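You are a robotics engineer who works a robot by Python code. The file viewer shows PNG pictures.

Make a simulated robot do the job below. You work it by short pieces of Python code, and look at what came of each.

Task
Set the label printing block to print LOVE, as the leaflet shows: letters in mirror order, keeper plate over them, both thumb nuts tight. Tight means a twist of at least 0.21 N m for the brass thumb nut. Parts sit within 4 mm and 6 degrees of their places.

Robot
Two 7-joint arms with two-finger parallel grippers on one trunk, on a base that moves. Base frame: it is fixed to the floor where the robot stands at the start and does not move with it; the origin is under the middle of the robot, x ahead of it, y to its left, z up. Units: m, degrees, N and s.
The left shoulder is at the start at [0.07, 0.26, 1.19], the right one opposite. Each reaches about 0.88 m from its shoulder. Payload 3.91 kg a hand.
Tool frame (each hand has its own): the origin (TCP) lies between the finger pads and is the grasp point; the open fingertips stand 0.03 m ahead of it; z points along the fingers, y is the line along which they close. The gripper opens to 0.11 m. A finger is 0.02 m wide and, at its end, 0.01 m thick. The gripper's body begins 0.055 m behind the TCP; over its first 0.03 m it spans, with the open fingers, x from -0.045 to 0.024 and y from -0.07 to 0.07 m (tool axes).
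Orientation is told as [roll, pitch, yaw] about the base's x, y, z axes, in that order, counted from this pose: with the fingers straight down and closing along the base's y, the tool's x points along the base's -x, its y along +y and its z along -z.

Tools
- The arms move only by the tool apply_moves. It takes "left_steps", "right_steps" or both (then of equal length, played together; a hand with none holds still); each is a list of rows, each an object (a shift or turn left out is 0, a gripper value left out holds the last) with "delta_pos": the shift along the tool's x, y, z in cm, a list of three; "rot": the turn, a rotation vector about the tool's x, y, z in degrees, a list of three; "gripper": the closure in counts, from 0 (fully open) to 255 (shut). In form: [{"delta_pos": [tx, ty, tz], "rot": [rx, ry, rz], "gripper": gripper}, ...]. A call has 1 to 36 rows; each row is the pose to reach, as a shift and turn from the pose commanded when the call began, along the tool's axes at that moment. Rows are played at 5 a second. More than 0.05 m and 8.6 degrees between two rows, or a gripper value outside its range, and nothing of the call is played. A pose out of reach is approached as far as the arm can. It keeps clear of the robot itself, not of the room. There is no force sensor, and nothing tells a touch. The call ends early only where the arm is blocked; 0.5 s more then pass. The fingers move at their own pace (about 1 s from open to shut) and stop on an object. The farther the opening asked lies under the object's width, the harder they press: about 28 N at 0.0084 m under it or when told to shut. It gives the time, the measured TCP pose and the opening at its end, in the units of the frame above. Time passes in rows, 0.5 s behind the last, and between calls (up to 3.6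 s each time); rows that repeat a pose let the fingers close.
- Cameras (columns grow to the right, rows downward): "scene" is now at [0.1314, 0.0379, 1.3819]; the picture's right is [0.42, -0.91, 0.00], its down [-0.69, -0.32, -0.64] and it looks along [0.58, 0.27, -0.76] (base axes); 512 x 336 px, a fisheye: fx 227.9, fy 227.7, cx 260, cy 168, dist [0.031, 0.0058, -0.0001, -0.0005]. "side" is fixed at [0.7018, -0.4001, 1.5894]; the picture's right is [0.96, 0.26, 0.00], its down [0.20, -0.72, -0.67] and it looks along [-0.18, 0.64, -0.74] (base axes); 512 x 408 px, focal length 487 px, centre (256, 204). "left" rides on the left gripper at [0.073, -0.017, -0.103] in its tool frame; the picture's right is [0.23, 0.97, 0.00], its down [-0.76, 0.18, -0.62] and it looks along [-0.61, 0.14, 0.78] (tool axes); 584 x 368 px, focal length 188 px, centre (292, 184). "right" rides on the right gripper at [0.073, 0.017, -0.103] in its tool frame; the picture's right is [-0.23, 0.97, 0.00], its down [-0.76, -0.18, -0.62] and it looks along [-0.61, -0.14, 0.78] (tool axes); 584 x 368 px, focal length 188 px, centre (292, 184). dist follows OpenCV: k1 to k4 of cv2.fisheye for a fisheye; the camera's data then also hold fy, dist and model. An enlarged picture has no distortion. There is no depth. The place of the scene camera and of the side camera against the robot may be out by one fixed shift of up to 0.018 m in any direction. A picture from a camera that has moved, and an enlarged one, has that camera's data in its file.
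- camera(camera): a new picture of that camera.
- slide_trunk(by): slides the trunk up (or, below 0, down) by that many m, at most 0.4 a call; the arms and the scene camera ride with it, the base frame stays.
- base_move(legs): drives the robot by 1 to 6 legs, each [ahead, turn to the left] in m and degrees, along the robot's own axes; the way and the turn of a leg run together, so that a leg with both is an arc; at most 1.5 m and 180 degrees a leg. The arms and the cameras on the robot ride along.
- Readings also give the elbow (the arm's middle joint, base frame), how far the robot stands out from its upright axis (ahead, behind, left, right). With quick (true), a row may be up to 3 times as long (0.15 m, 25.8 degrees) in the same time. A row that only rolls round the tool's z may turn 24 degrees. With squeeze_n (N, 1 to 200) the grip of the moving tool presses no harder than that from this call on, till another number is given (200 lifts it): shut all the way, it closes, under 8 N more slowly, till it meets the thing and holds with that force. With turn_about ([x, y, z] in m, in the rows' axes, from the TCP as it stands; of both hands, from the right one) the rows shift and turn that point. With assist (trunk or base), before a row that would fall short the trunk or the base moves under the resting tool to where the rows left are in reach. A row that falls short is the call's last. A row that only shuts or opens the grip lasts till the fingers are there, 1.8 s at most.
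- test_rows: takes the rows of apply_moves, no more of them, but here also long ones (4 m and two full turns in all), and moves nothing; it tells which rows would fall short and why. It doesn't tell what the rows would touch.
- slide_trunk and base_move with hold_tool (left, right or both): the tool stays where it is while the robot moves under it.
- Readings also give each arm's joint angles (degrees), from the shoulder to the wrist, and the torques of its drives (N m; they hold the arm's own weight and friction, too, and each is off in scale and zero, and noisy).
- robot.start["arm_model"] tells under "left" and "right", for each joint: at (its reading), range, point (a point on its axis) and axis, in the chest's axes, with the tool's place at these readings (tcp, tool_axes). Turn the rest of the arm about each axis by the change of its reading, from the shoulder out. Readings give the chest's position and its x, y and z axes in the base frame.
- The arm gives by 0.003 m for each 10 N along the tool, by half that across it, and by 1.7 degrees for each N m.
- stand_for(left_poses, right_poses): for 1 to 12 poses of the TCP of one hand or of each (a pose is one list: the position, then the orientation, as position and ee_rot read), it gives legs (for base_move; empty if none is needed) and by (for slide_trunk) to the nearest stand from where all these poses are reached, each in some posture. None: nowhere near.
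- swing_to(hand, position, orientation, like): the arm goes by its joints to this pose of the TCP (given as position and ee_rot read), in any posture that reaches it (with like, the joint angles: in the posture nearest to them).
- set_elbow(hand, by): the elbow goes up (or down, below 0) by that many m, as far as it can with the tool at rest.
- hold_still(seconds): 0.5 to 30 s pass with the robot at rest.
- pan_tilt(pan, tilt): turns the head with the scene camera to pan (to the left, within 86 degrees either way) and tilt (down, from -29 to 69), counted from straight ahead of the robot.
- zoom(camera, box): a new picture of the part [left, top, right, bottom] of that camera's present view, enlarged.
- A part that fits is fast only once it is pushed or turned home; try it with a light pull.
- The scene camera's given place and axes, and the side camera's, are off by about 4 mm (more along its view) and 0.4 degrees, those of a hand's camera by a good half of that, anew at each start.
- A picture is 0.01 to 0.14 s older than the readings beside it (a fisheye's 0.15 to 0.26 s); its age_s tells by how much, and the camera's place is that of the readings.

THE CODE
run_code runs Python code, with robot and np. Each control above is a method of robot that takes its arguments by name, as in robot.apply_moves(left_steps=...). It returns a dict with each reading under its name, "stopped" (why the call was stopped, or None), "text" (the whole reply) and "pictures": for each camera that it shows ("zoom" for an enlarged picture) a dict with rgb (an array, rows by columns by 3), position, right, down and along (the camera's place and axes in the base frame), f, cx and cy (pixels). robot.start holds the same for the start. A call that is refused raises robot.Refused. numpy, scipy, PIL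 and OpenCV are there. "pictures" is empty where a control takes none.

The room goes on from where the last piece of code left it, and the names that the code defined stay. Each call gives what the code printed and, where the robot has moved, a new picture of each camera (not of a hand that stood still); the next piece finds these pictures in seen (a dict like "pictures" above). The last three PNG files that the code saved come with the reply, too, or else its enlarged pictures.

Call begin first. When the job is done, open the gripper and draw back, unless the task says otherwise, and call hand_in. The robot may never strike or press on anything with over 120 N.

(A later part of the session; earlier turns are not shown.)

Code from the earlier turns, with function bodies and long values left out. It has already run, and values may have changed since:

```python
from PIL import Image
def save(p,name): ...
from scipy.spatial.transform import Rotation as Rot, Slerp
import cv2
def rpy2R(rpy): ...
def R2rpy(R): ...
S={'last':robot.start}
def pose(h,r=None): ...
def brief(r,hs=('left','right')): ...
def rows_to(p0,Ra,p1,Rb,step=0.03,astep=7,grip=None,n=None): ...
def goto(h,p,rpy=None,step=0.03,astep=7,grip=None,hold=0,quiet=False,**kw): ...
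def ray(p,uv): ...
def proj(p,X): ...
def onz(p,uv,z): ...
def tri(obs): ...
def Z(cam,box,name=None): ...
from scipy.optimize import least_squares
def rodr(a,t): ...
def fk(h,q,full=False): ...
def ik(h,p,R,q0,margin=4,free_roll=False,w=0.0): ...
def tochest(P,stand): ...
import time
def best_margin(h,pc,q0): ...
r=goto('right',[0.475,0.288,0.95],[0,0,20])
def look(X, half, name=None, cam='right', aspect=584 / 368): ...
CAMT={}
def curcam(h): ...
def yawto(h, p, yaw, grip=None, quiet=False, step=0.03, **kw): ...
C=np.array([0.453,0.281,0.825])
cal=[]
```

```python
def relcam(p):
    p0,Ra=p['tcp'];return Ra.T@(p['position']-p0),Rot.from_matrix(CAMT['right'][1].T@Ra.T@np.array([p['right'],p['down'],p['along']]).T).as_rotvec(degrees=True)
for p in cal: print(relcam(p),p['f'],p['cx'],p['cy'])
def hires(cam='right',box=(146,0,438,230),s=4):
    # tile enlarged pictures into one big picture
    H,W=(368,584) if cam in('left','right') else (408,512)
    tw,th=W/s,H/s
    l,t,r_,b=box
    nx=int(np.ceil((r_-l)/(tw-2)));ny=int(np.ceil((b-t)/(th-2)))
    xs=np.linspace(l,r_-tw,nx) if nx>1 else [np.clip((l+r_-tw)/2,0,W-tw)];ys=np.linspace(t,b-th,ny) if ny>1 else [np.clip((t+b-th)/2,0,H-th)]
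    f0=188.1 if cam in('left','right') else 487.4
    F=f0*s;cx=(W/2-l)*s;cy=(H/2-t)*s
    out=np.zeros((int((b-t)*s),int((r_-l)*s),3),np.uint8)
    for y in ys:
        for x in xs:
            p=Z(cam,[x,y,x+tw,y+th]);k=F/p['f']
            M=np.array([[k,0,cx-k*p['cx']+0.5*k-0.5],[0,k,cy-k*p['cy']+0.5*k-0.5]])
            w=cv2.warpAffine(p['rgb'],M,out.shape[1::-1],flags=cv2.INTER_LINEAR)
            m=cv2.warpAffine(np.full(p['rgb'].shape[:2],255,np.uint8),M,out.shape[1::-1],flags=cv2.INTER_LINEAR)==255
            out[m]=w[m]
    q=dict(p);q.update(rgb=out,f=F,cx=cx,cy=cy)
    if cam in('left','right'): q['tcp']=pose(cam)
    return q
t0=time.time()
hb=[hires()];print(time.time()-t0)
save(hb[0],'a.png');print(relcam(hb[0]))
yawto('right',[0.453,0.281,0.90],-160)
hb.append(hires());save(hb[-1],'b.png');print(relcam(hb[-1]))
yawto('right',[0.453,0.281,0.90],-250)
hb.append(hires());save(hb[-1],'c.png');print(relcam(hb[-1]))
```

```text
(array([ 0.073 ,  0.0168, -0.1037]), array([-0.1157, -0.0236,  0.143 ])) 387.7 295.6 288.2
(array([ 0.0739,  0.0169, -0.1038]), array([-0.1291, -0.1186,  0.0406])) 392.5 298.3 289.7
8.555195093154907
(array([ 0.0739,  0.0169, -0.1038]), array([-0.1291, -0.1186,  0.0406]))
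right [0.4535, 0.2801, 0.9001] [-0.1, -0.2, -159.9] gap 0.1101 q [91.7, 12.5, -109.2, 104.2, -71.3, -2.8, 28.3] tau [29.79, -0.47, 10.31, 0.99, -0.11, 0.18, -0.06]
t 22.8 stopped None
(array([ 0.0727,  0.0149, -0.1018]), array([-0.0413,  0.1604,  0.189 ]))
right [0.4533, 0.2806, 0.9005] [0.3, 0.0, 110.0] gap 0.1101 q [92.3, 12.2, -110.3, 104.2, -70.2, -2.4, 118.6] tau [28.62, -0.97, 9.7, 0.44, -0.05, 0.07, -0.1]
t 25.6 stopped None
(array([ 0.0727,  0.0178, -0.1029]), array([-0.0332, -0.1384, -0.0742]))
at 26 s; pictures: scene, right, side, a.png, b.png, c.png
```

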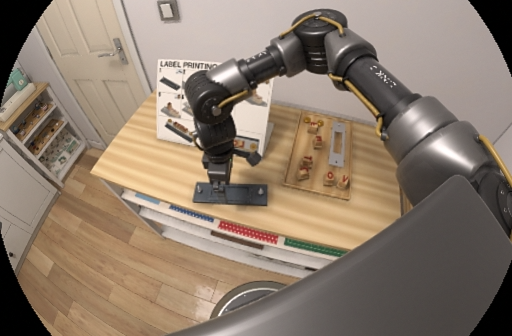

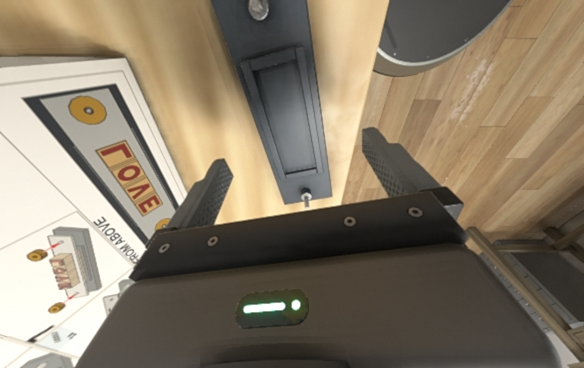

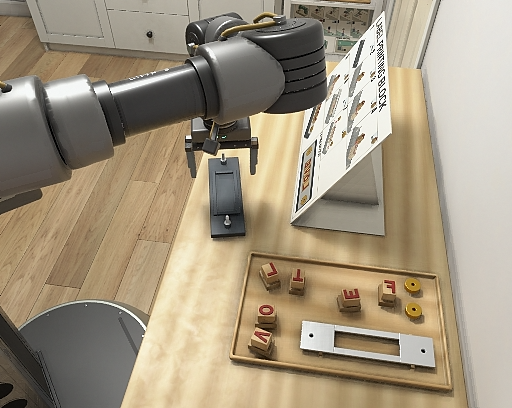

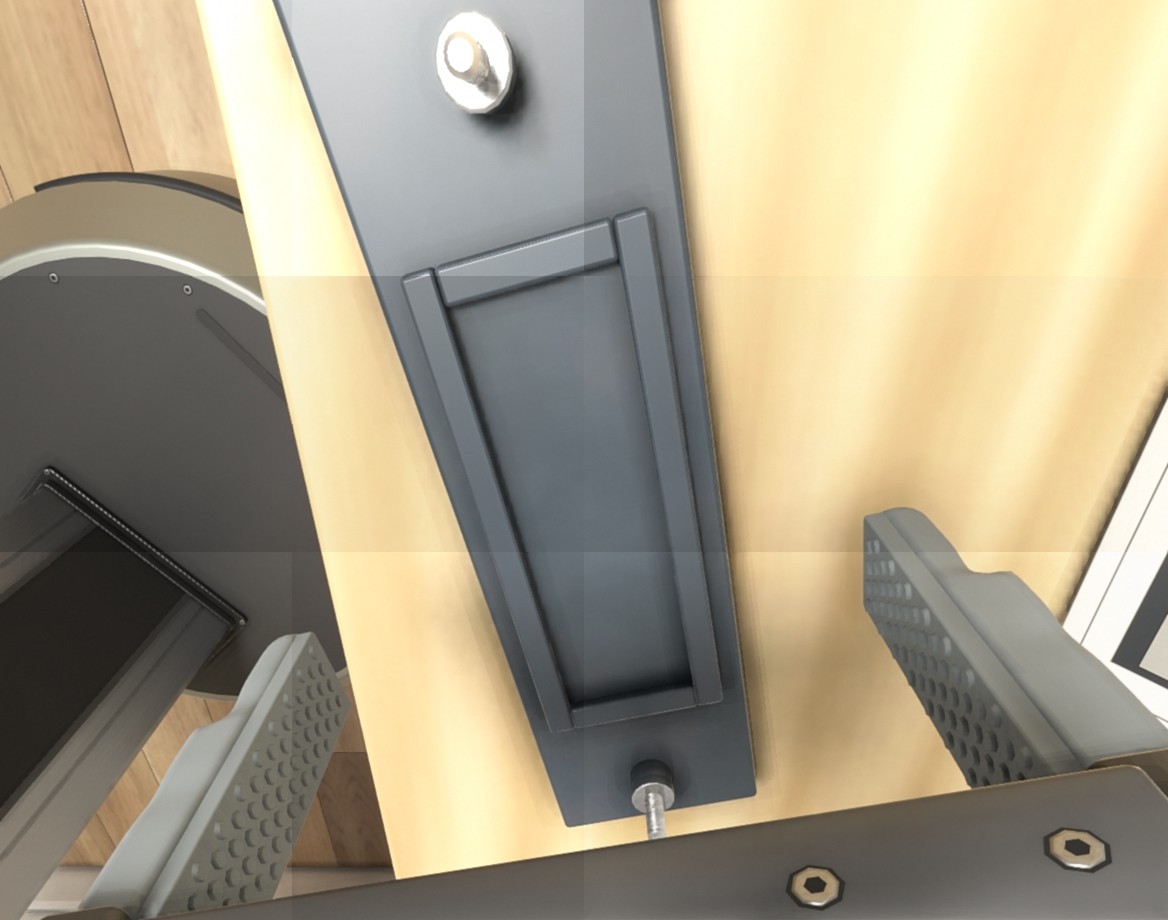

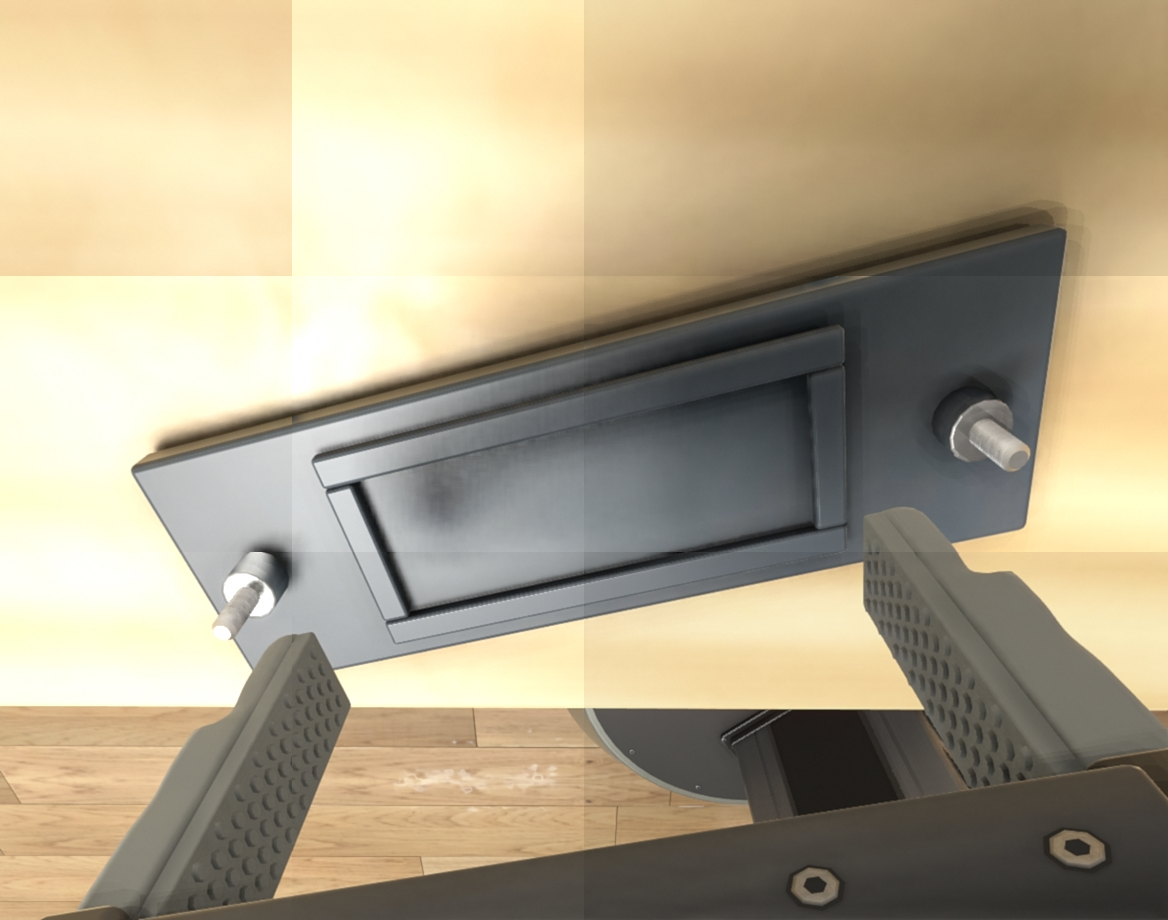

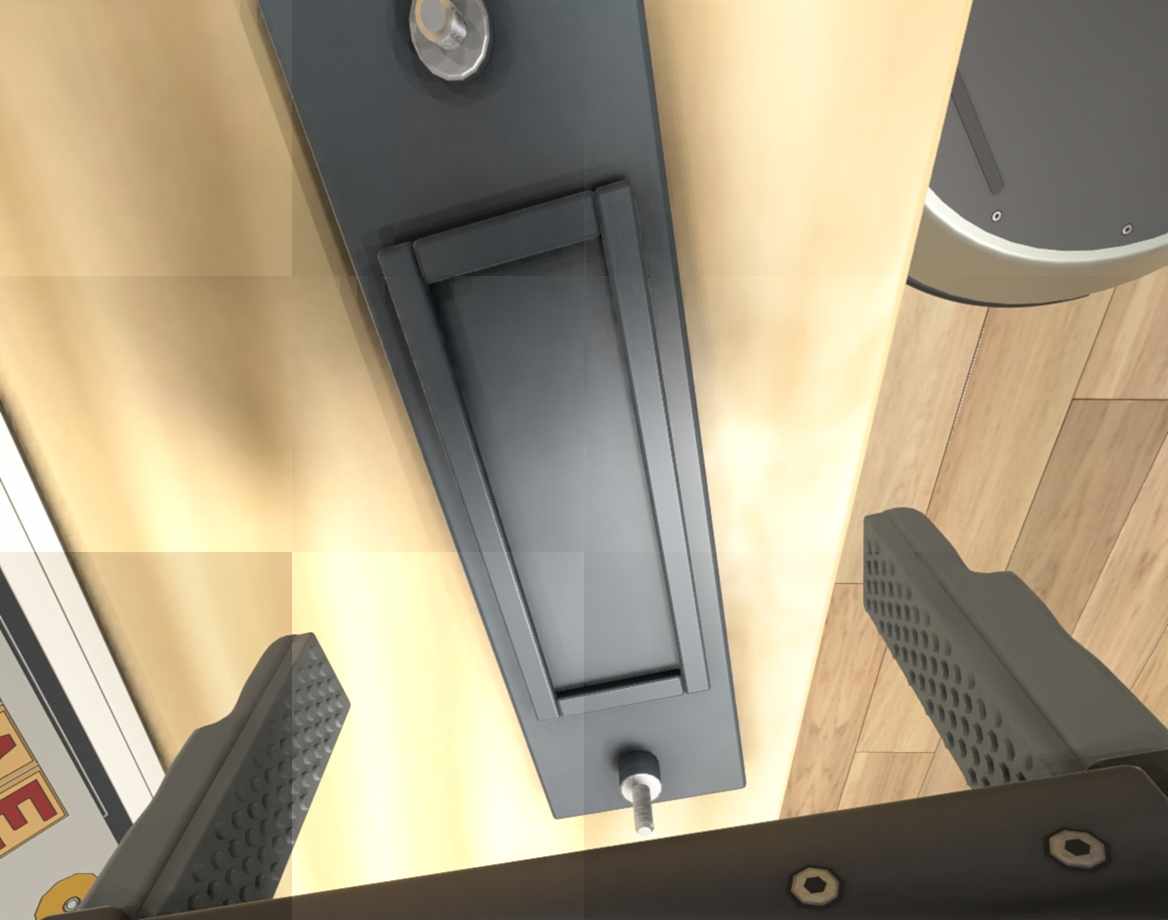

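```python
views=[hb[0],hb[1],hb[2],cal[0]]
obs=[dict(fNL=(402,279),fFL=(650,210),fNR=(551,731),fFR=(722,702),bNR=(566,826),bFR=(755,795),sL=(460,52),cL=(474,62),cR=(653,796)),
 dict(bFL=(131,469),bFR=(1066,229),bNR=(1026,527),fFL=(312,460),fFR=(844,327),fNL=(394,643),fNR=(846,549),sL=(222,632),cL=(249,595),sR=(1016,459),cR=(981,430)),
 dict(fFR=(378,254),fNR=(629,181),fFL=(537,721),fNL=(709,688),bFL=(553,818),bNL=(745,786),sR=(434,15),sL=(645,830),cL=(641,787)),
 dict(bNR=(62,164),bNL=(532,42),bFL=(514,189),fNR=(154,160),fNL=(419,93),fFR=(194,252),fFL=(424,204),sR=(109,246),cR=(121,227),sL=(508,157),cL=(490,142))]
def blockpt(b,n):
    cx,cy,th,a,bb,z0,fa,fb,z1,s,z2,z3=b
    U=np.array([np.sin(np.radians(th)),-np.cos(np.radians(th)),0]);V=np.array([np.cos(np.radians(th)),np.sin(np.radians(th)),0])
    su=1 if n[-1]=='R' else -1; sv=1 if n[1]=='F' else -1
    u,v,z={'b':(a*su,bb*sv,z0),'f':(fa*su,fb*sv,z1),'c':(s*su,0,z2),'s':(s*su,0,z3)}[n[0]]
    return np.array([cx,cy,z])+u*U+v*V
TN=np.array([0.073,0.017,-0.103])
def mkcam(p,P,M): 
    q=dict(p);q.update(position=P,right=M[:,0],down=M[:,1],along=M[:,2]);return q
RN=np.mean([p['tcp'][1].T@np.array([p['right'],p['down'],p['along']]).T for p in views+[cal[1]]]+[CAMT['right'][1]],0);u_,_,v_=np.linalg.svd(RN);RN=u_@v_
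print(RN)
def toolpose_from(p,mode):
    if mode=='tcp': return p['tcp']
    M=np.array([p['right'],p['down'],p['along']]).T;Rt=M@RN.T
    return p['position']-Rt@TN,Rt
def camfrom(p,P,Rt,m,d=np.zeros(6)):
    Rt=Rot.from_rotvec(d[3:],degrees=True).as_matrix()@Rt;P=P+d[:3]/1000
    return mkcam(p,P+Rt@(TN+m[:3]/1000),Rt@Rot.from_rotvec(m[3:],degrees=True).as_matrix()@RN)
b0=np.array([0.453,0.281,20,0.112,0.034,0.82,0.065,0.026,0.826,0.093,0.836,0.853])
for mode in ('tcp','cam'):
    def res(x):
        b=x[:12];m=x[12:18];out=[m[:3]/2.5,m[3:]/0.25]
        for i,(p,o) in enumerate(zip(views,obs)):
            d=x[18+6*i:24+6*i];c=camfrom(p,*toolpose_from(p,mode),m,d);out+=[d[:3]/0.6,d[3:]/0.1]
            for n,uv in o.items(): out.append((proj(c,blockpt(b,n))-np.array(uv)-0.5)/(1.5*p['f']/752))
        return np.concatenate(out)
    s=least_squares(res,np.r_[b0,np.zeros(30)],x_scale='jac')
    print(mode,s.cost,'\n',s.x[:12],'\n',s.x[12:18],'\n',s.x[18:].reshape(4,6))
```

```text
[[-0.2278 -0.7618 -0.6065]
 [ 0.9737 -0.1786 -0.1414]
 [-0.0006 -0.6228  0.7824]]
tcp 21.437520078270875 
 [ 0.4557  0.2796 20.0489  0.11    0.0335  0.8133  0.0625  0.0265  0.8194
  0.0909  0.826   0.8445] 
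 [ 0.0526 -0.1657  0.0166  0.0289  0.0398  0.0021] 
 [[ 0.32   -0.1161 -0.1347 -0.028   0.0159  0.014 ]
 [-0.0385  0.2872 -0.5743 -0.0065  0.0143 -0.0252]
 [-0.1281  0.0023  0.176  -0.0086  0.0152  0.0638]
 [-0.1534 -0.1734  0.5331 -0.0116  0.0381 -0.0523]]
cam 22.896208436089587 
 [ 0.4552  0.2801 20.0312  0.1103  0.0336  0.8127  0.0627  0.0266  0.819
  0.0912  0.8255  0.844 ] 
 [ 0.0107  0.3569 -0.0218  0.0775  0.1003 -0.0071] 
 [[ 0.2736 -0.3553 -0.7589 -0.0096  0.0212  0.0228]
 [ 0.1925 -0.0362  0.5159  0.0022  0.0117 -0.0187]
 [ 0.1934  0.4863  0.4086  0.0203  0.0166  0.0234]
 [-0.6595 -0.0948 -0.1655 -0.011   0.0522 -0.0269]]
at 26 s; pictures: none, as the robot has not moved
```

```python
yawto('right',[0.53,0.20,0.93],-160)
hb.append(look(C,0.16,'a.png'))
yawto('right',[0.40,0.34,0.93],-160+0)
hb.append(look(C,0.16,'b.png'))
yawto('right',[0.50,0.28,1.02],-20)
hb.append(look(C,0.14,'c.png'))
```

```text
right [0.529, 0.1999, 0.9301] [0.2, 0.2, -159.9] gap 0.1101 q [101.9, 27.0, -119.8, 116.3, -63.9, -0.9, 23.7] tau [27.17, -1.84, 8.77, -0.13, -0.19, 0.14, -0.04]
t 28.3 stopped None
right [0.3983, 0.3413, 0.9293] [0.1, 0.2, -160.2] gap 0.1101 q [99.1, -0.9, -113.8, 96.0, -65.7, 6.6, 34.0] tau [29.34, 0.57, 9.74, -0.69, -0.04, 0.0, -0.09]
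t 30.4 stopped None
right [0.5001, 0.2799, 1.0195] [-0.1, 0.0, -19.8] gap 0.1101 q [118.7, 12.5, -127.4, 108.0, -53.0, 18.0, -110.7] tau [29.46, 0.73, 7.96, -1.62, -0.04, 0.03, -0.07]
t 34.4 stopped None
at 34 s; pictures: scene, right, side, a.png, b.png, c.png
```

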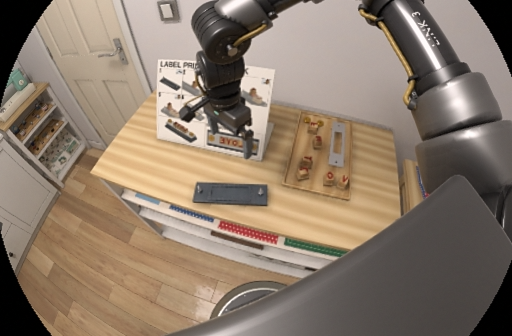

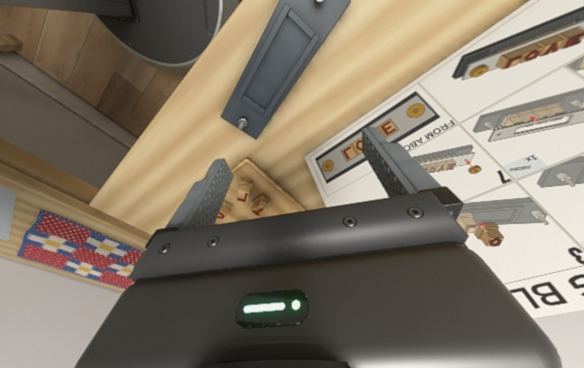

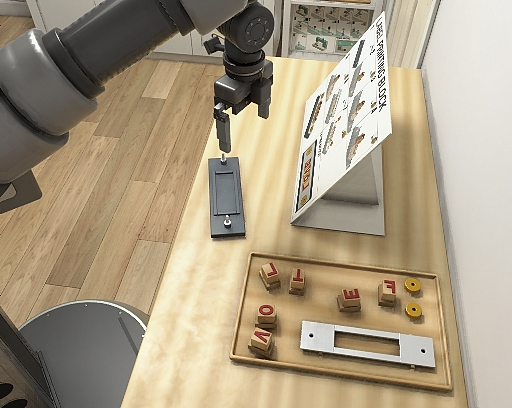

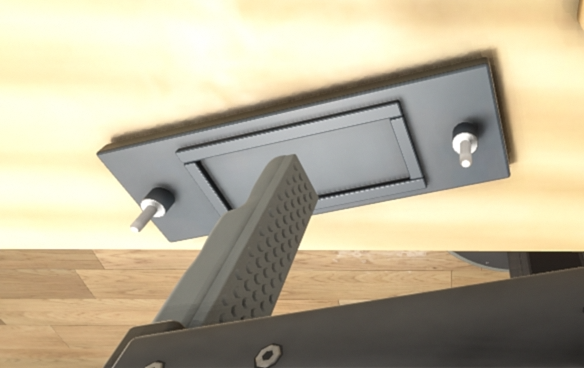

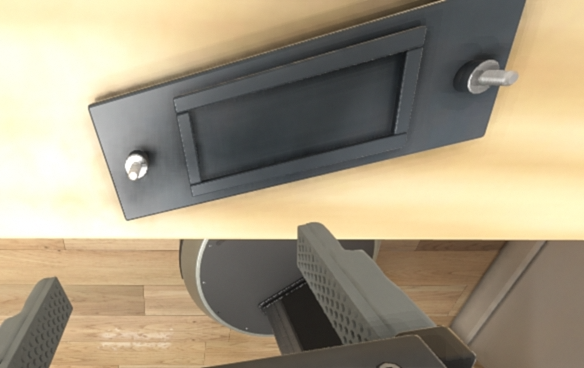

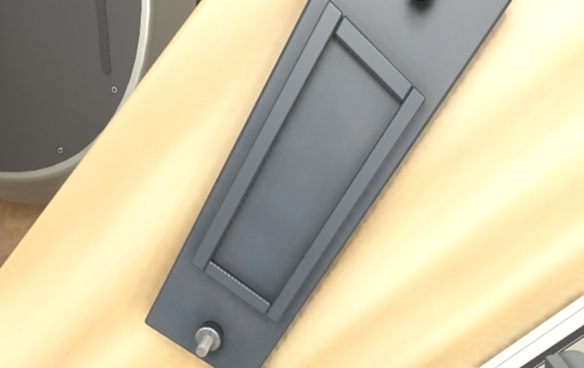

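```python
views+=hb[3:6]
obs+=[dict(bFL=(96,153),bFR=(488,63),bNR=(509,177),bNL=(170,242),fFL=(177,153),fFR=(399,102),fNR=(426,186),sL=(134,229),cL=(153,208),sR=(466,164),cR=(465,143)),
dict(bFL=(88,106),bNL=(126,220),bNR=(485,135),fFL=(174,100),fNL=(193,196),fFR=(427,26),fNR=(407,147),sL=(133,176),cL=(136,166),sR=(513,78),cR=(484,77)),
dict(bNR=(145,321),fNR=(193,265),fFR=(278,322),fFL=(425,96),fNL=(331,1),sR=(201,352),cR=(207,339))]
for mode in ('cam','tcp'):
    def res(x):
        b=x[:12];m=x[12:18];out=[m[:3]/2.5,m[3:]/0.25]
        for i,(p,o) in enumerate(zip(views,obs)):
            d=x[18+6*i:24+6*i];c=camfrom(p,*toolpose_from(p,mode),m,d);out+=[d[:3]/0.6,d[3:]/0.1]
            for n,uv in o.items(): out.append((proj(c,blockpt(b,n))-np.array(uv)-0.5)/(1.5 if p['f']>700 else 1.0))
        return np.concatenate(out)
    s=least_squares(res,np.r_[b0,np.zeros(6+6*len(views))],x_scale='jac')
    sd_=np.sqrt(np.diag(np.linalg.inv(s.jac.T@s.jac)))
    print(mode,s.cost,'\n',s.x[:12],'\n',s.x[12:18],sd_[12:18],'\n',s.x[18:].reshape(-1,6))
B=s.x[:12].copy();MM=s.x[12:18].copy()
tr=[]
yawto('right',[0.62,0.03,0.97],-20)
yawto('right',[0.65,0.03,0.92],0)
tr.append(hires(box=(100,0,480,230),s=3));save(tr[-1],'a.png')
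```

```text
cam 49.11200143668869 
 [ 0.4553  0.28   20.1407  0.1129  0.0344  0.8078  0.0643  0.0271  0.8137
  0.0935  0.8206  0.8397] 
 [ 2.1104  0.8528  0.0235  0.1574  0.0676 -0.0644] [0.6103 0.5145 2.4986 0.0994 0.1345 0.1836] 
 [[ 0.4005 -0.4144 -1.1023 -0.0086  0.0086  0.0568]
 [ 0.1486 -0.2695  0.1601 -0.0063  0.01   -0.0043]
 [ 0.1019  0.4534  0.0843  0.0169  0.0282  0.0574]
 [-0.5987 -0.0156 -0.4988 -0.0041  0.0437 -0.0114]
 [-0.2234  0.3494  0.907   0.0262  0.0388 -0.0516]
 [ 0.376  -0.0111  0.1545  0.0005 -0.0098  0.0175]
 [-0.2049 -0.0921  0.2953 -0.0071  0.026  -0.0547]]
tcp 45.687777201261866 
 [ 0.4555  0.2796 20.1281  0.1124  0.0343  0.8092  0.0641  0.027   0.815
  0.0931  0.8219  0.841 ] 
 [ 2.2072  0.3484  0.1046  0.1142 -0.0903 -0.0708] [0.6082 0.5129 2.4984 0.0994 0.1345 0.1838] 
 [[ 0.0998 -0.0154 -0.3127 -0.0235  0.0162  0.0279]
 [-0.2691  0.2114 -0.585  -0.0122  0.0107 -0.0446]
 [-0.3526 -0.0165  0.0218 -0.0075  0.0333  0.0771]
 [-0.385  -0.0833  0.438   0.0004  0.0442 -0.0562]
 [-0.0855  0.3321  0.3369  0.0186  0.0108  0.0126]
 [ 0.5924 -0.1267 -0.2407  0.0181 -0.0116  0.0575]
 [ 0.4002 -0.3016  0.3418 -0.0311 -0.0325 -0.0621]]
right [0.6212, 0.0293, 0.9702] [-0.1, 0.2, -20.3] gap 0.1101 q [114.5, 59.2, -126.9, 128.2, -70.2, 0.4, -137.2] tau [19.39, -5.81, 9.36, 0.3, -0.01, 0.0, -0.04]
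t 37.1 stopped None
right [0.6503, 0.0294, 0.9209] [0.0, -0.1, 0.3] gap 0.1101 q [104.1, 60.0, -125.1, 119.1, -66.6, -4.8, -166.8] tau [21.25, -4.23, 9.34, 0.75, -0.11, 0.05, -0.13]
t 38.1 stopped None
at 38 s; pictures: scene, right, side, a.png
```

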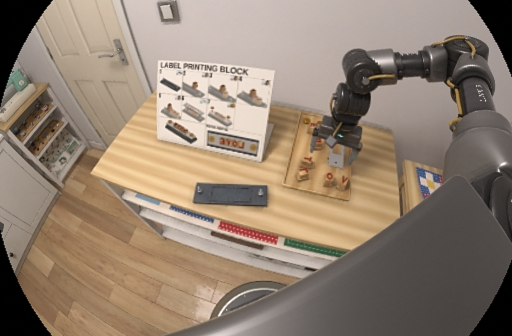

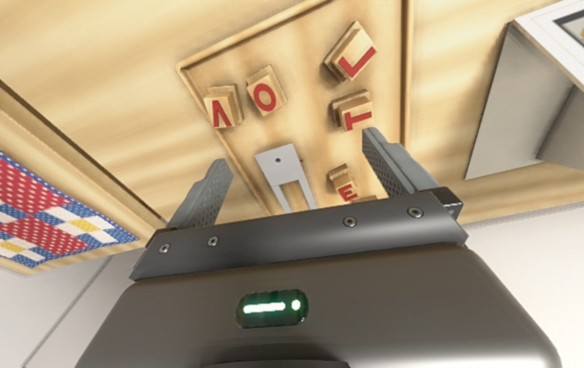

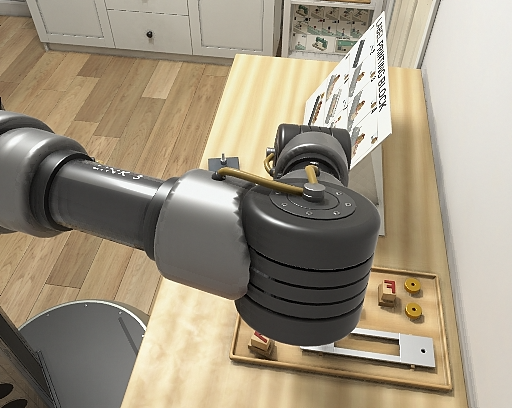

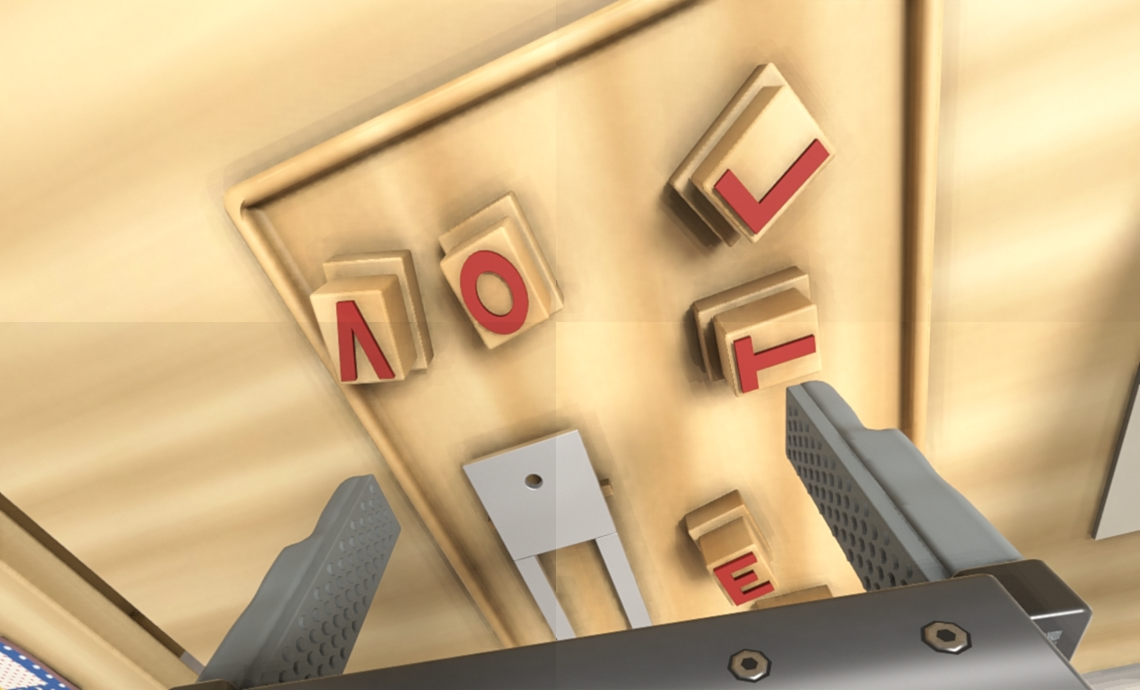

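```python
def cc(p,mode='avg'):
    # calibrated camera of a right-hand picture
    P1,R1=p['tcp'];P2,R2=toolpose_from(p,'cam')
    Rm=Rot.from_matrix([R1,R2]).mean().as_matrix()
    return camfrom(p,(P1+P2)/2,Rm,MM)
def toolcam(p): return camfrom(p,np.zeros(3),np.eye(3),MM)
tc=toolcam(hb[1])
for uv,y in (((313,634),-.055),((350,704),-.055),((864,516),.055),((864,605),.055)):
    o,d=ray(tc,np.array(uv)+0.5);print(o+d*(y-o[1])/d[1])
def ortho(p,C,z,half=(0.06,0.06),res=0.0002,yaw=0,grid=0.01):
    # top view: picture up = base direction yaw, picture right = yaw-90
    U=np.array([np.sin(np.radians(yaw)),-np.cos(np.radians(yaw)),0]);V=np.array([np.cos(np.radians(yaw)),np.sin(np.radians(yaw)),0])
    us=np.arange(-half[0],half[0]+1e-9,res);vs=np.arange(half[1],-half[1]-1e-9,-res)
    X=np.array([C[0],C[1],z])+us[None,:,None]*U+vs[:,None,None]*V
    uv=(proj(p,X)-0.5).astype(np.float32)
    im=cv2.remap(p['rgb'],uv[...,0],uv[...,1],cv2.INTER_CUBIC)
    if grid:
        ov=im.copy()
        for k in range(-40,41):
            a=int(round((k*grid+half[0])/res));b=int(round((half[1]-k*grid)/res));col=(0,0,255) if k==0 else (0,160,0)
            cv2.line(ov,(a,0),(a,im.shape[0]),col,1);cv2.line(ov,(0,b),(im.shape[1],b),col,1)
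        im=cv2.addWeighted(ov,0.45,im,0.55,0)
    return im,X
def sv(im,name): Image.fromarray(im).save(name)
yawto('right',[0.63,0.02,0.92],-90)
tr.append(hires(box=(100,0,480,230),s=3));save(tr[-1],'a.png')
yawto('right',[0.69,0.04,0.92],-180)
tr.append(hires(box=(100,0,480,230),s=3));save(tr[-1],'b.png')
```

```text
[ 0.0098 -0.055   0.0307]
[-0.0085 -0.055   0.0307]
[0.0102 0.055  0.0303]
[-0.0087  0.055   0.0303]
right [0.6307, 0.0211, 0.9181] [-0.1, -0.1, -90.1] gap 0.1101 q [102.0, 61.4, -121.8, 123.7, -69.1, -6.6, -73.0] tau [19.47, -2.97, 9.49, 0.64, -0.19, 0.14, -0.13]
t 40.9 stopped None
right [0.6881, 0.0394, 0.9198] [-0.1, -0.2, 179.9] gap 0.1101 q [98.8, 60.4, -116.6, 109.5, -70.6, -2.1, 5.4] tau [21.52, -3.31, 9.73, 0.67, 0.0, -0.04, -0.11]
t 43.4 stopped None
at 43 s; pictures: scene, right, side, a.png, b.png
```

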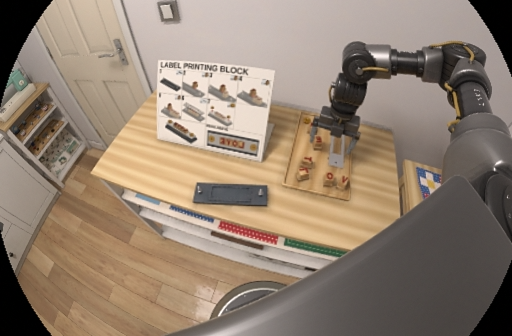

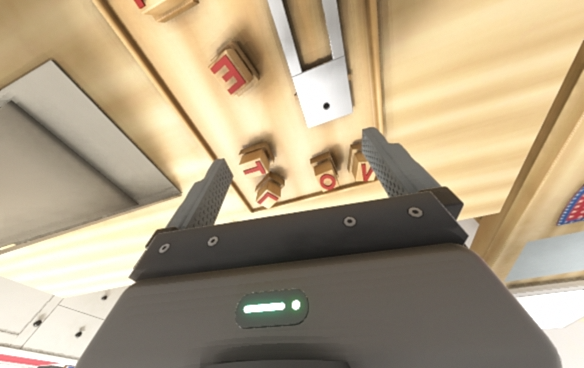

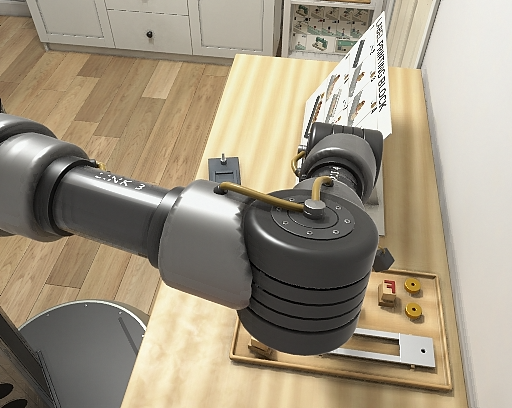

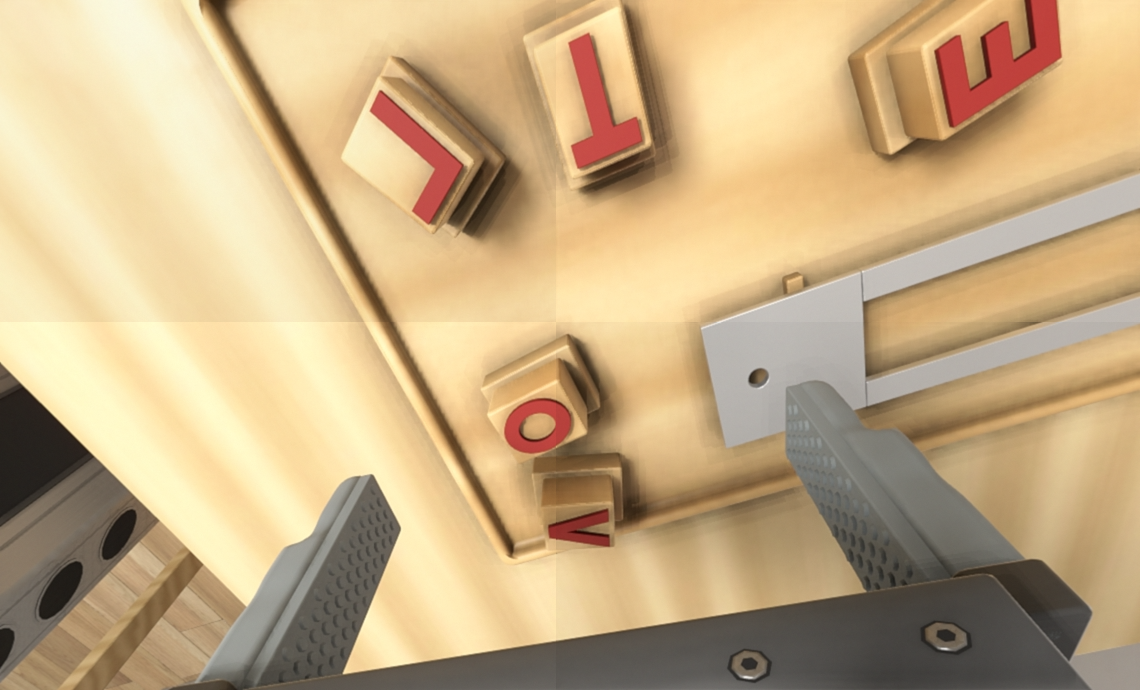

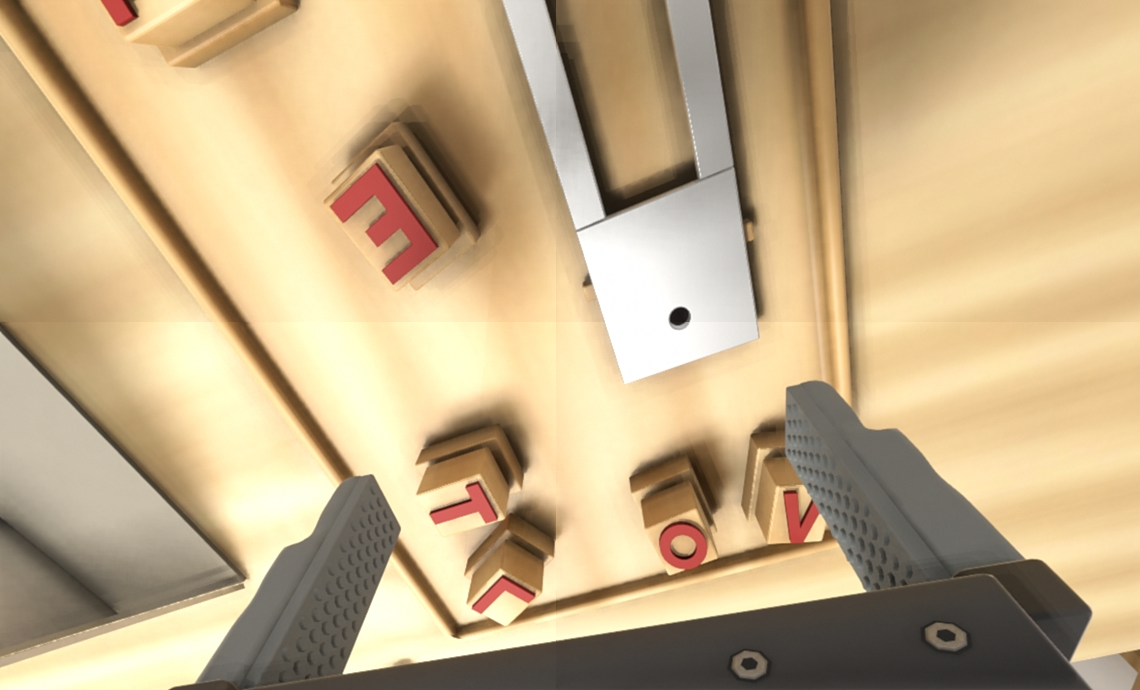

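```python
def res(x):
    b=x[:12];m=x[12:18];out=[m[:3]/2.5,m[3:]/0.25]
    for i,(p,o) in enumerate(zip(views,obs)):
        P1,R1=p['tcp'];P2,R2=toolpose_from(p,'cam');Rm=Rot.from_matrix([R1,R2]).mean().as_matrix()
        d=x[18+6*i:24+6*i];c=camfrom(p,(P1+P2)/2,Rm,m,d);out+=[d[:3]/0.4,d[3:]/0.08]
        for n,uv in o.items(): out.append((proj(c,blockpt(b,n))-np.array(uv)-0.5)/(1.5 if p['f']>700 else 1.0))
    c=camfrom(hb[1],np.zeros(3),np.eye(3),m);w=x[-1]
    for uv,X in (((313,634),(w,-.055,.03)),((350,704),(-w,-.055,.03)),((864,516),(w,.055,.03)),((864,605),(-w,.055,.03))):
        out.append((proj(c,X)-np.array(uv)-0.5)/3)
    return np.concatenate(out)
s=least_squares(res,np.r_[b0,np.zeros(6+6*len(views)),0.01],x_scale='jac')
print(s.cost,s.x[:12],s.x[12:18],s.x[-1]);print(s.x[18:-1].reshape(-1,6))
B=s.x[:12].copy();MM=s.x[12:18].copy()
T=[cc(p) for p in tr]
print('L corner',tri([(T[0],(758,236)),(T[1],(462,166)),(T[2],(503,578))]))
print('O',tri([(T[0],(494,292)),(T[1],(538,426)),(T[2],(684,545))]))
print('hole',tri([(T[0],(534,481)),(T[1],(759,378)),(T[2],(680,318))]))
print('plate c1',tri([(T[0],(464,466)),(T[1],(726,447)),(T[2],(759,337))]))
print('plate c2',tri([(T[0],(578,429)),(T[1],(701,328)),(T[2],(625,383))]))
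zl=tri([(T[0],(494,292)),(T[1],(538,426)),(T[2],(684,545))])[0][2]
for t,n in zip(T,'abc'): sv(ortho(t,[0.67,0.03],zl,half=(0.11,0.11),res=0.00025)[0],n+'.png')
```

```text
49.84625889514805 [ 0.4554  0.2798 20.1605  0.1125  0.0343  0.81    0.0641  0.027   0.8159
  0.0932  0.8227  0.8418] [ 1.8545  0.5404 -1.2496  0.1458  0.0357 -0.0909] 0.00938340507648335
[[ 0.2416 -0.1254 -0.4791 -0.0043  0.0035  0.031 ]
 [ 0.0206 -0.0477 -0.1742 -0.0119  0.0059 -0.0196]
 [-0.1431  0.1121  0.1019  0.0081  0.0269  0.0541]
 [-0.5437 -0.0365 -0.036   0.0013  0.0458 -0.0238]
 [-0.1621  0.3507  0.462   0.0422  0.034  -0.0269]
 [ 0.5226 -0.1294 -0.0341 -0.0042 -0.0292  0.039 ]
 [ 0.0641 -0.1237  0.1596 -0.018  -0.0052 -0.0414]]
L corner (array([0.6153, 0.0896, 0.843 ]), [0.0004, 0.0005, 0.0003])
O (array([0.6139, 0.012 , 0.8402]), [0.0003, 0.0003, 0.0001])
hole (array([0.6959, 0.0004, 0.8144]), [0.0003, 0.0003, 0.0001])
plate c1 (array([ 0.6823, -0.0268,  0.8136]), [0.0006, 0.0007, 0.0002])
plate c2 (array([0.6765, 0.0238, 0.8139]), [0.0002, 0.0003, 0.0001])
at 43 s; pictures: a.png, b.png, c.png
```

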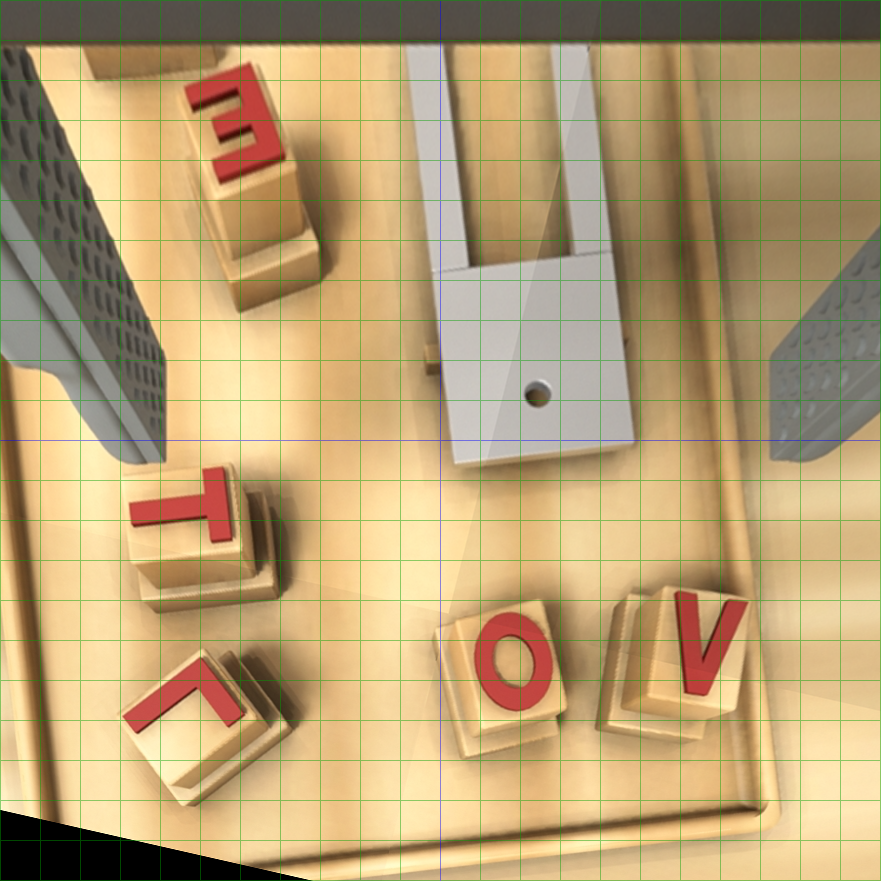

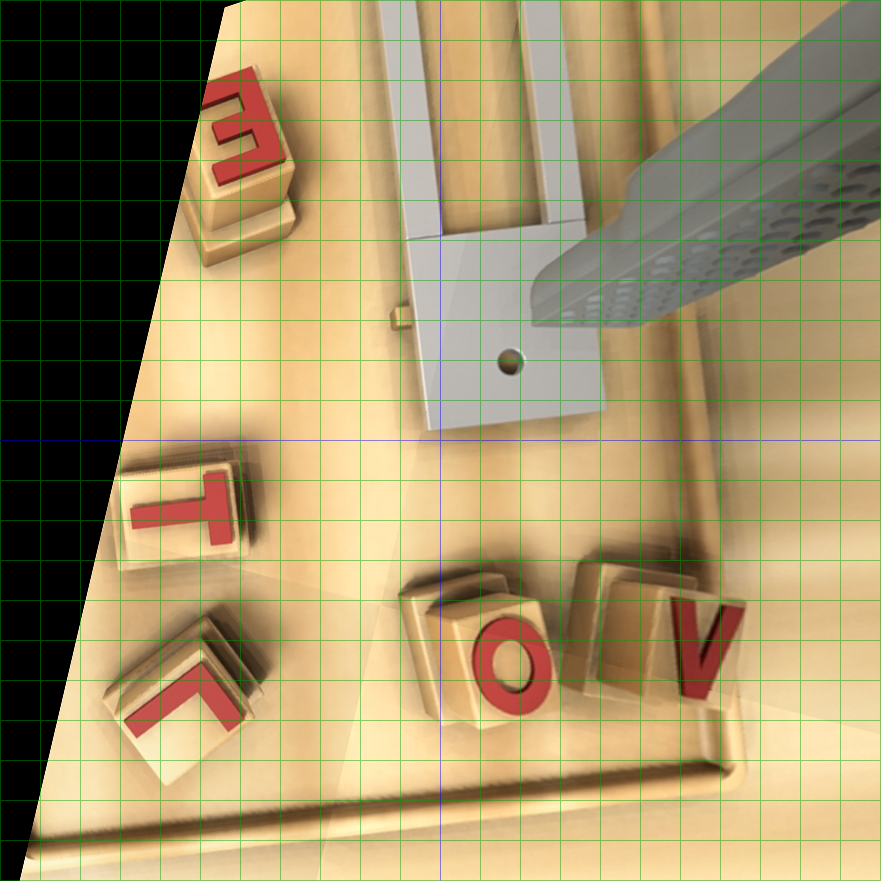

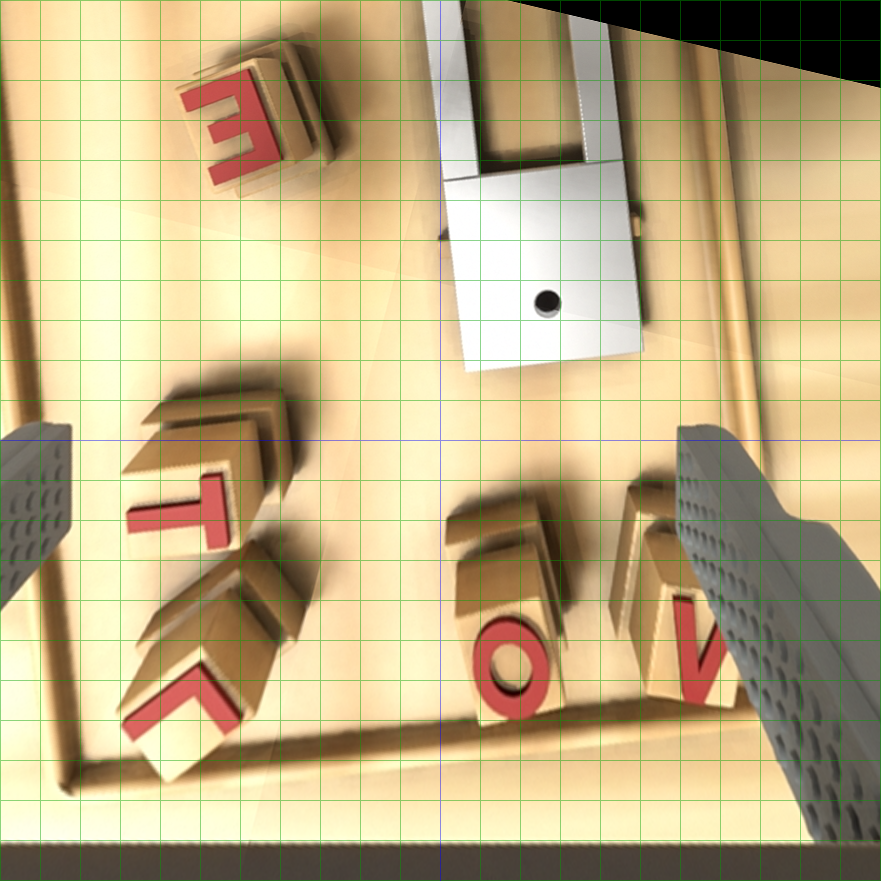

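```python
ims=[ortho(cc(p),B[:2],B[8],half=(0.075,0.035),res=0.000125,yaw=B[2])[0] for p in (hb[0],hb[1],hb[2],cal[0])]
sv(np.vstack(ims[:2]),'a.png');sv(np.vstack(ims[2:]),'b.png')
```

```text
at 43 s; pictures: a.png, b.png
```

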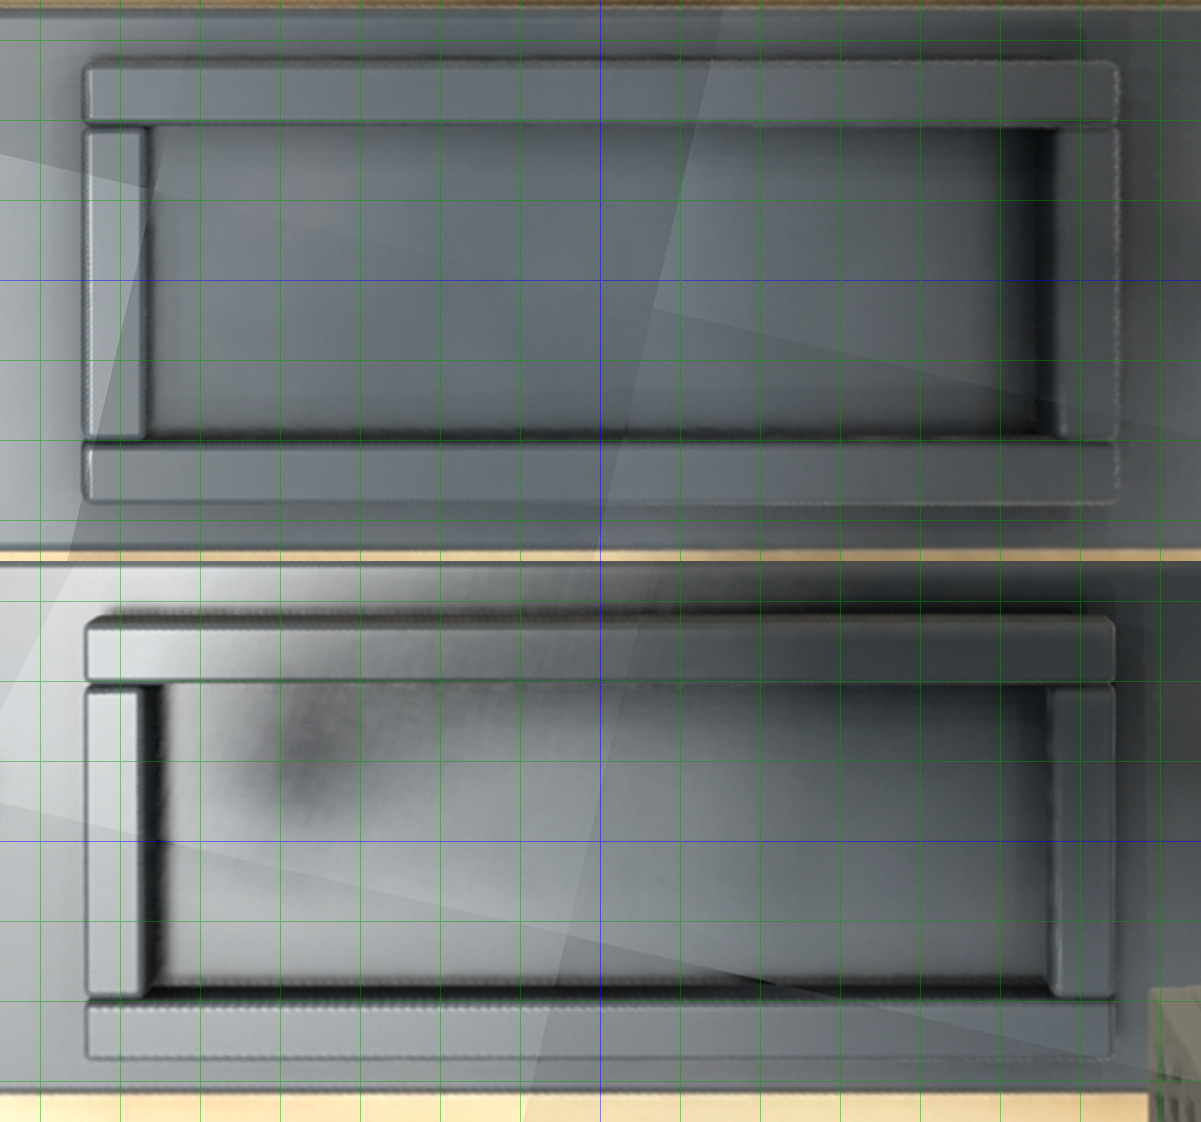

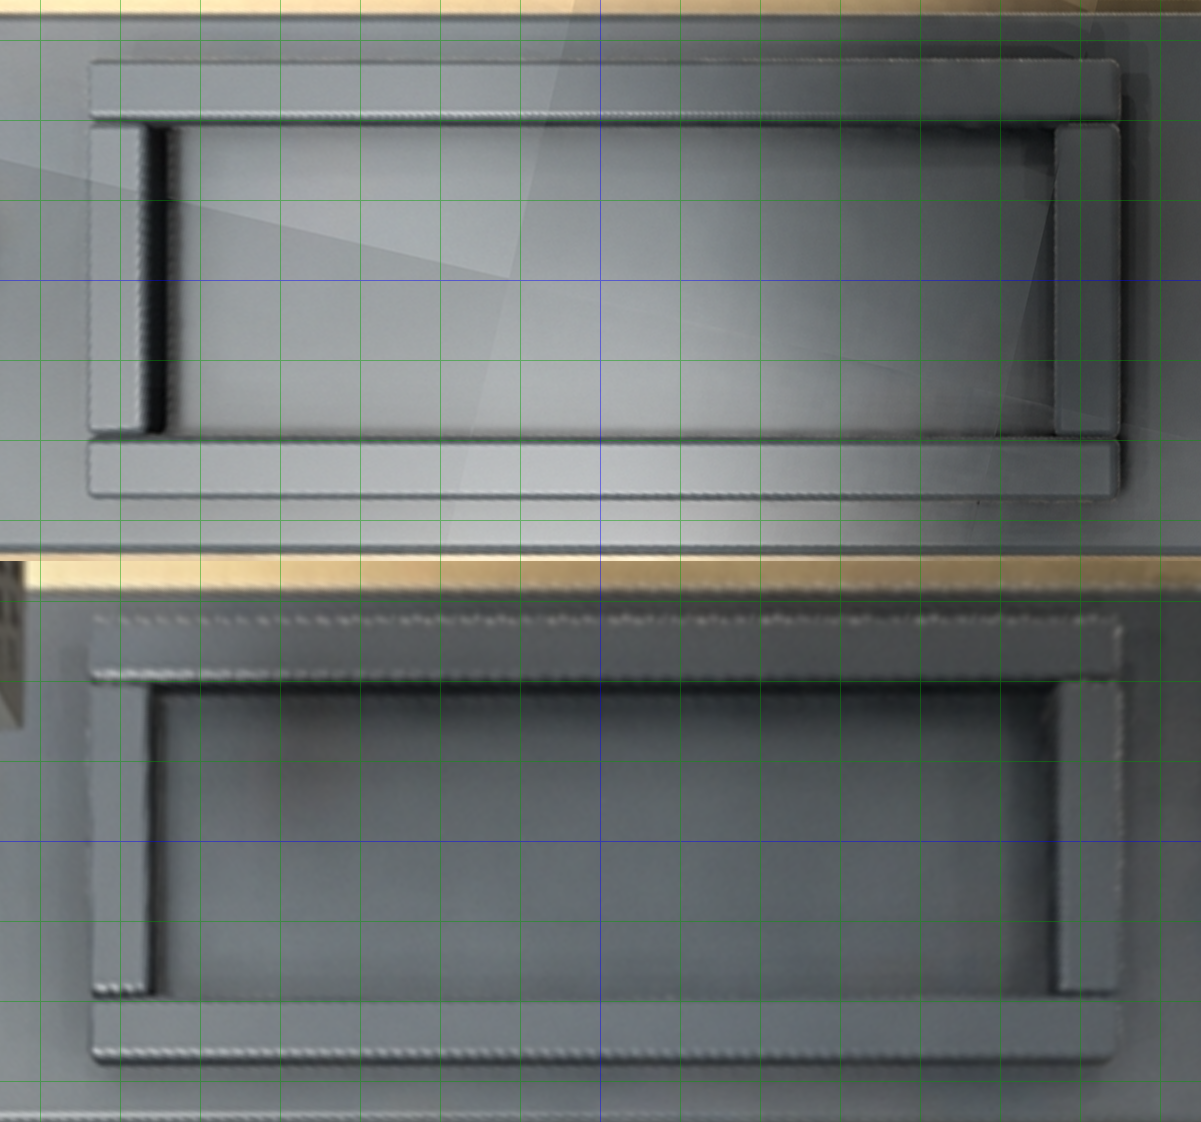

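```python
def UV(yaw): 
    a=np.radians(yaw);return np.array([np.sin(a),-np.cos(a),0]),np.array([np.cos(a),np.sin(a),0])
def boxsegs(c,yaw,hw,hh,z0,z1):
    U,V=UV(yaw);c=np.array([c[0],c[1],0.]);k=[c+U*hw*a+V*hh*b for a,b in((1,1),(1,-1),(-1,-1),(-1,1))];ez=np.array([0,0,1.])
    s=[]
    for i in range(4):
        s+=[(k[i]+ez*z1,k[(i+1)%4]+ez*z1)]
        if z0 is not None: s+=[(k[i]+ez*z0,k[(i+1)%4]+ez*z0),(k[i]+ez*z0,k[i]+ez*z1)]
    return s
def overlay(p,segs,X=None,halfpx=110,k=3,col=(0,255,255)):
    if X is not None:
        u,v=proj(p,X);l,t=u-halfpx,v-halfpx
        M=np.array([[k,0,-k*l+0.5*k-0.5],[0,k,-k*t+0.5*k-0.5]]);im=cv2.warpAffine(p['rgb'],M,(int(2*halfpx*k),)*2,flags=cv2.INTER_CUBIC)
    else: im=p['rgb'].copy();l=t=0;k=1
    ov=im.copy()
    for sg in segs:
        a,b=[((proj(p,x)-[l,t])*k-0.5)*16 for x in sg[:2]]
        cv2.line(ov,tuple(int(i) for i in a),tuple(int(i) for i in b),sg[2] if len(sg)>2 else col,1,cv2.LINE_AA,4)
    return cv2.addWeighted(ov,0.7,im,0.3,0)
for n,o in dict(b1=[(0,(783,85)),(1,(341,158)),(2,(507,626))],b2=[(0,(836,152)),(1,(381,77)),(2,(468,604))],b3=[(0,(754,243)),(1,(480,166)),(2,(503,568))],b4=[(0,(699,183)),(1,(431,235)),(2,(541,594))],
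   f2=[(1,(394,56)),(2,(466,565))],f3=[(0,(733,245)),(1,(503,157)),(2,(506,527))],f4=[(0,(669,181)),(1,(455,238)),(2,(555,555))]).items():
    print(n,tri([(T[i],uv) for i,uv in o]))
```

```text
b1 (array([0.5835, 0.0982, 0.839 ]), [0.0006, 0.0006, 0.0001])
b2 (array([0.6009, 0.1114, 0.8389]), [0.0001, 0.0002, 0.0003])
b3 (array([0.6184, 0.0889, 0.8396]), [0.0006, 0.0006, 0.0002])
b4 (array([0.5999, 0.0761, 0.8395]), [0.001, 0.0001, 0.0009])
f2 (array([0.5986, 0.118 , 0.807 ]), [0.0003, 0.0003])
f3 (array([0.6227, 0.0883, 0.8159]), [0.0002, 0.0001, 0.0003])
f4 (array([0.6006, 0.0707, 0.8143]), [0.0008, 0.0002, 0.0005])
at 43 s; pictures: none, as the robot has not moved
```

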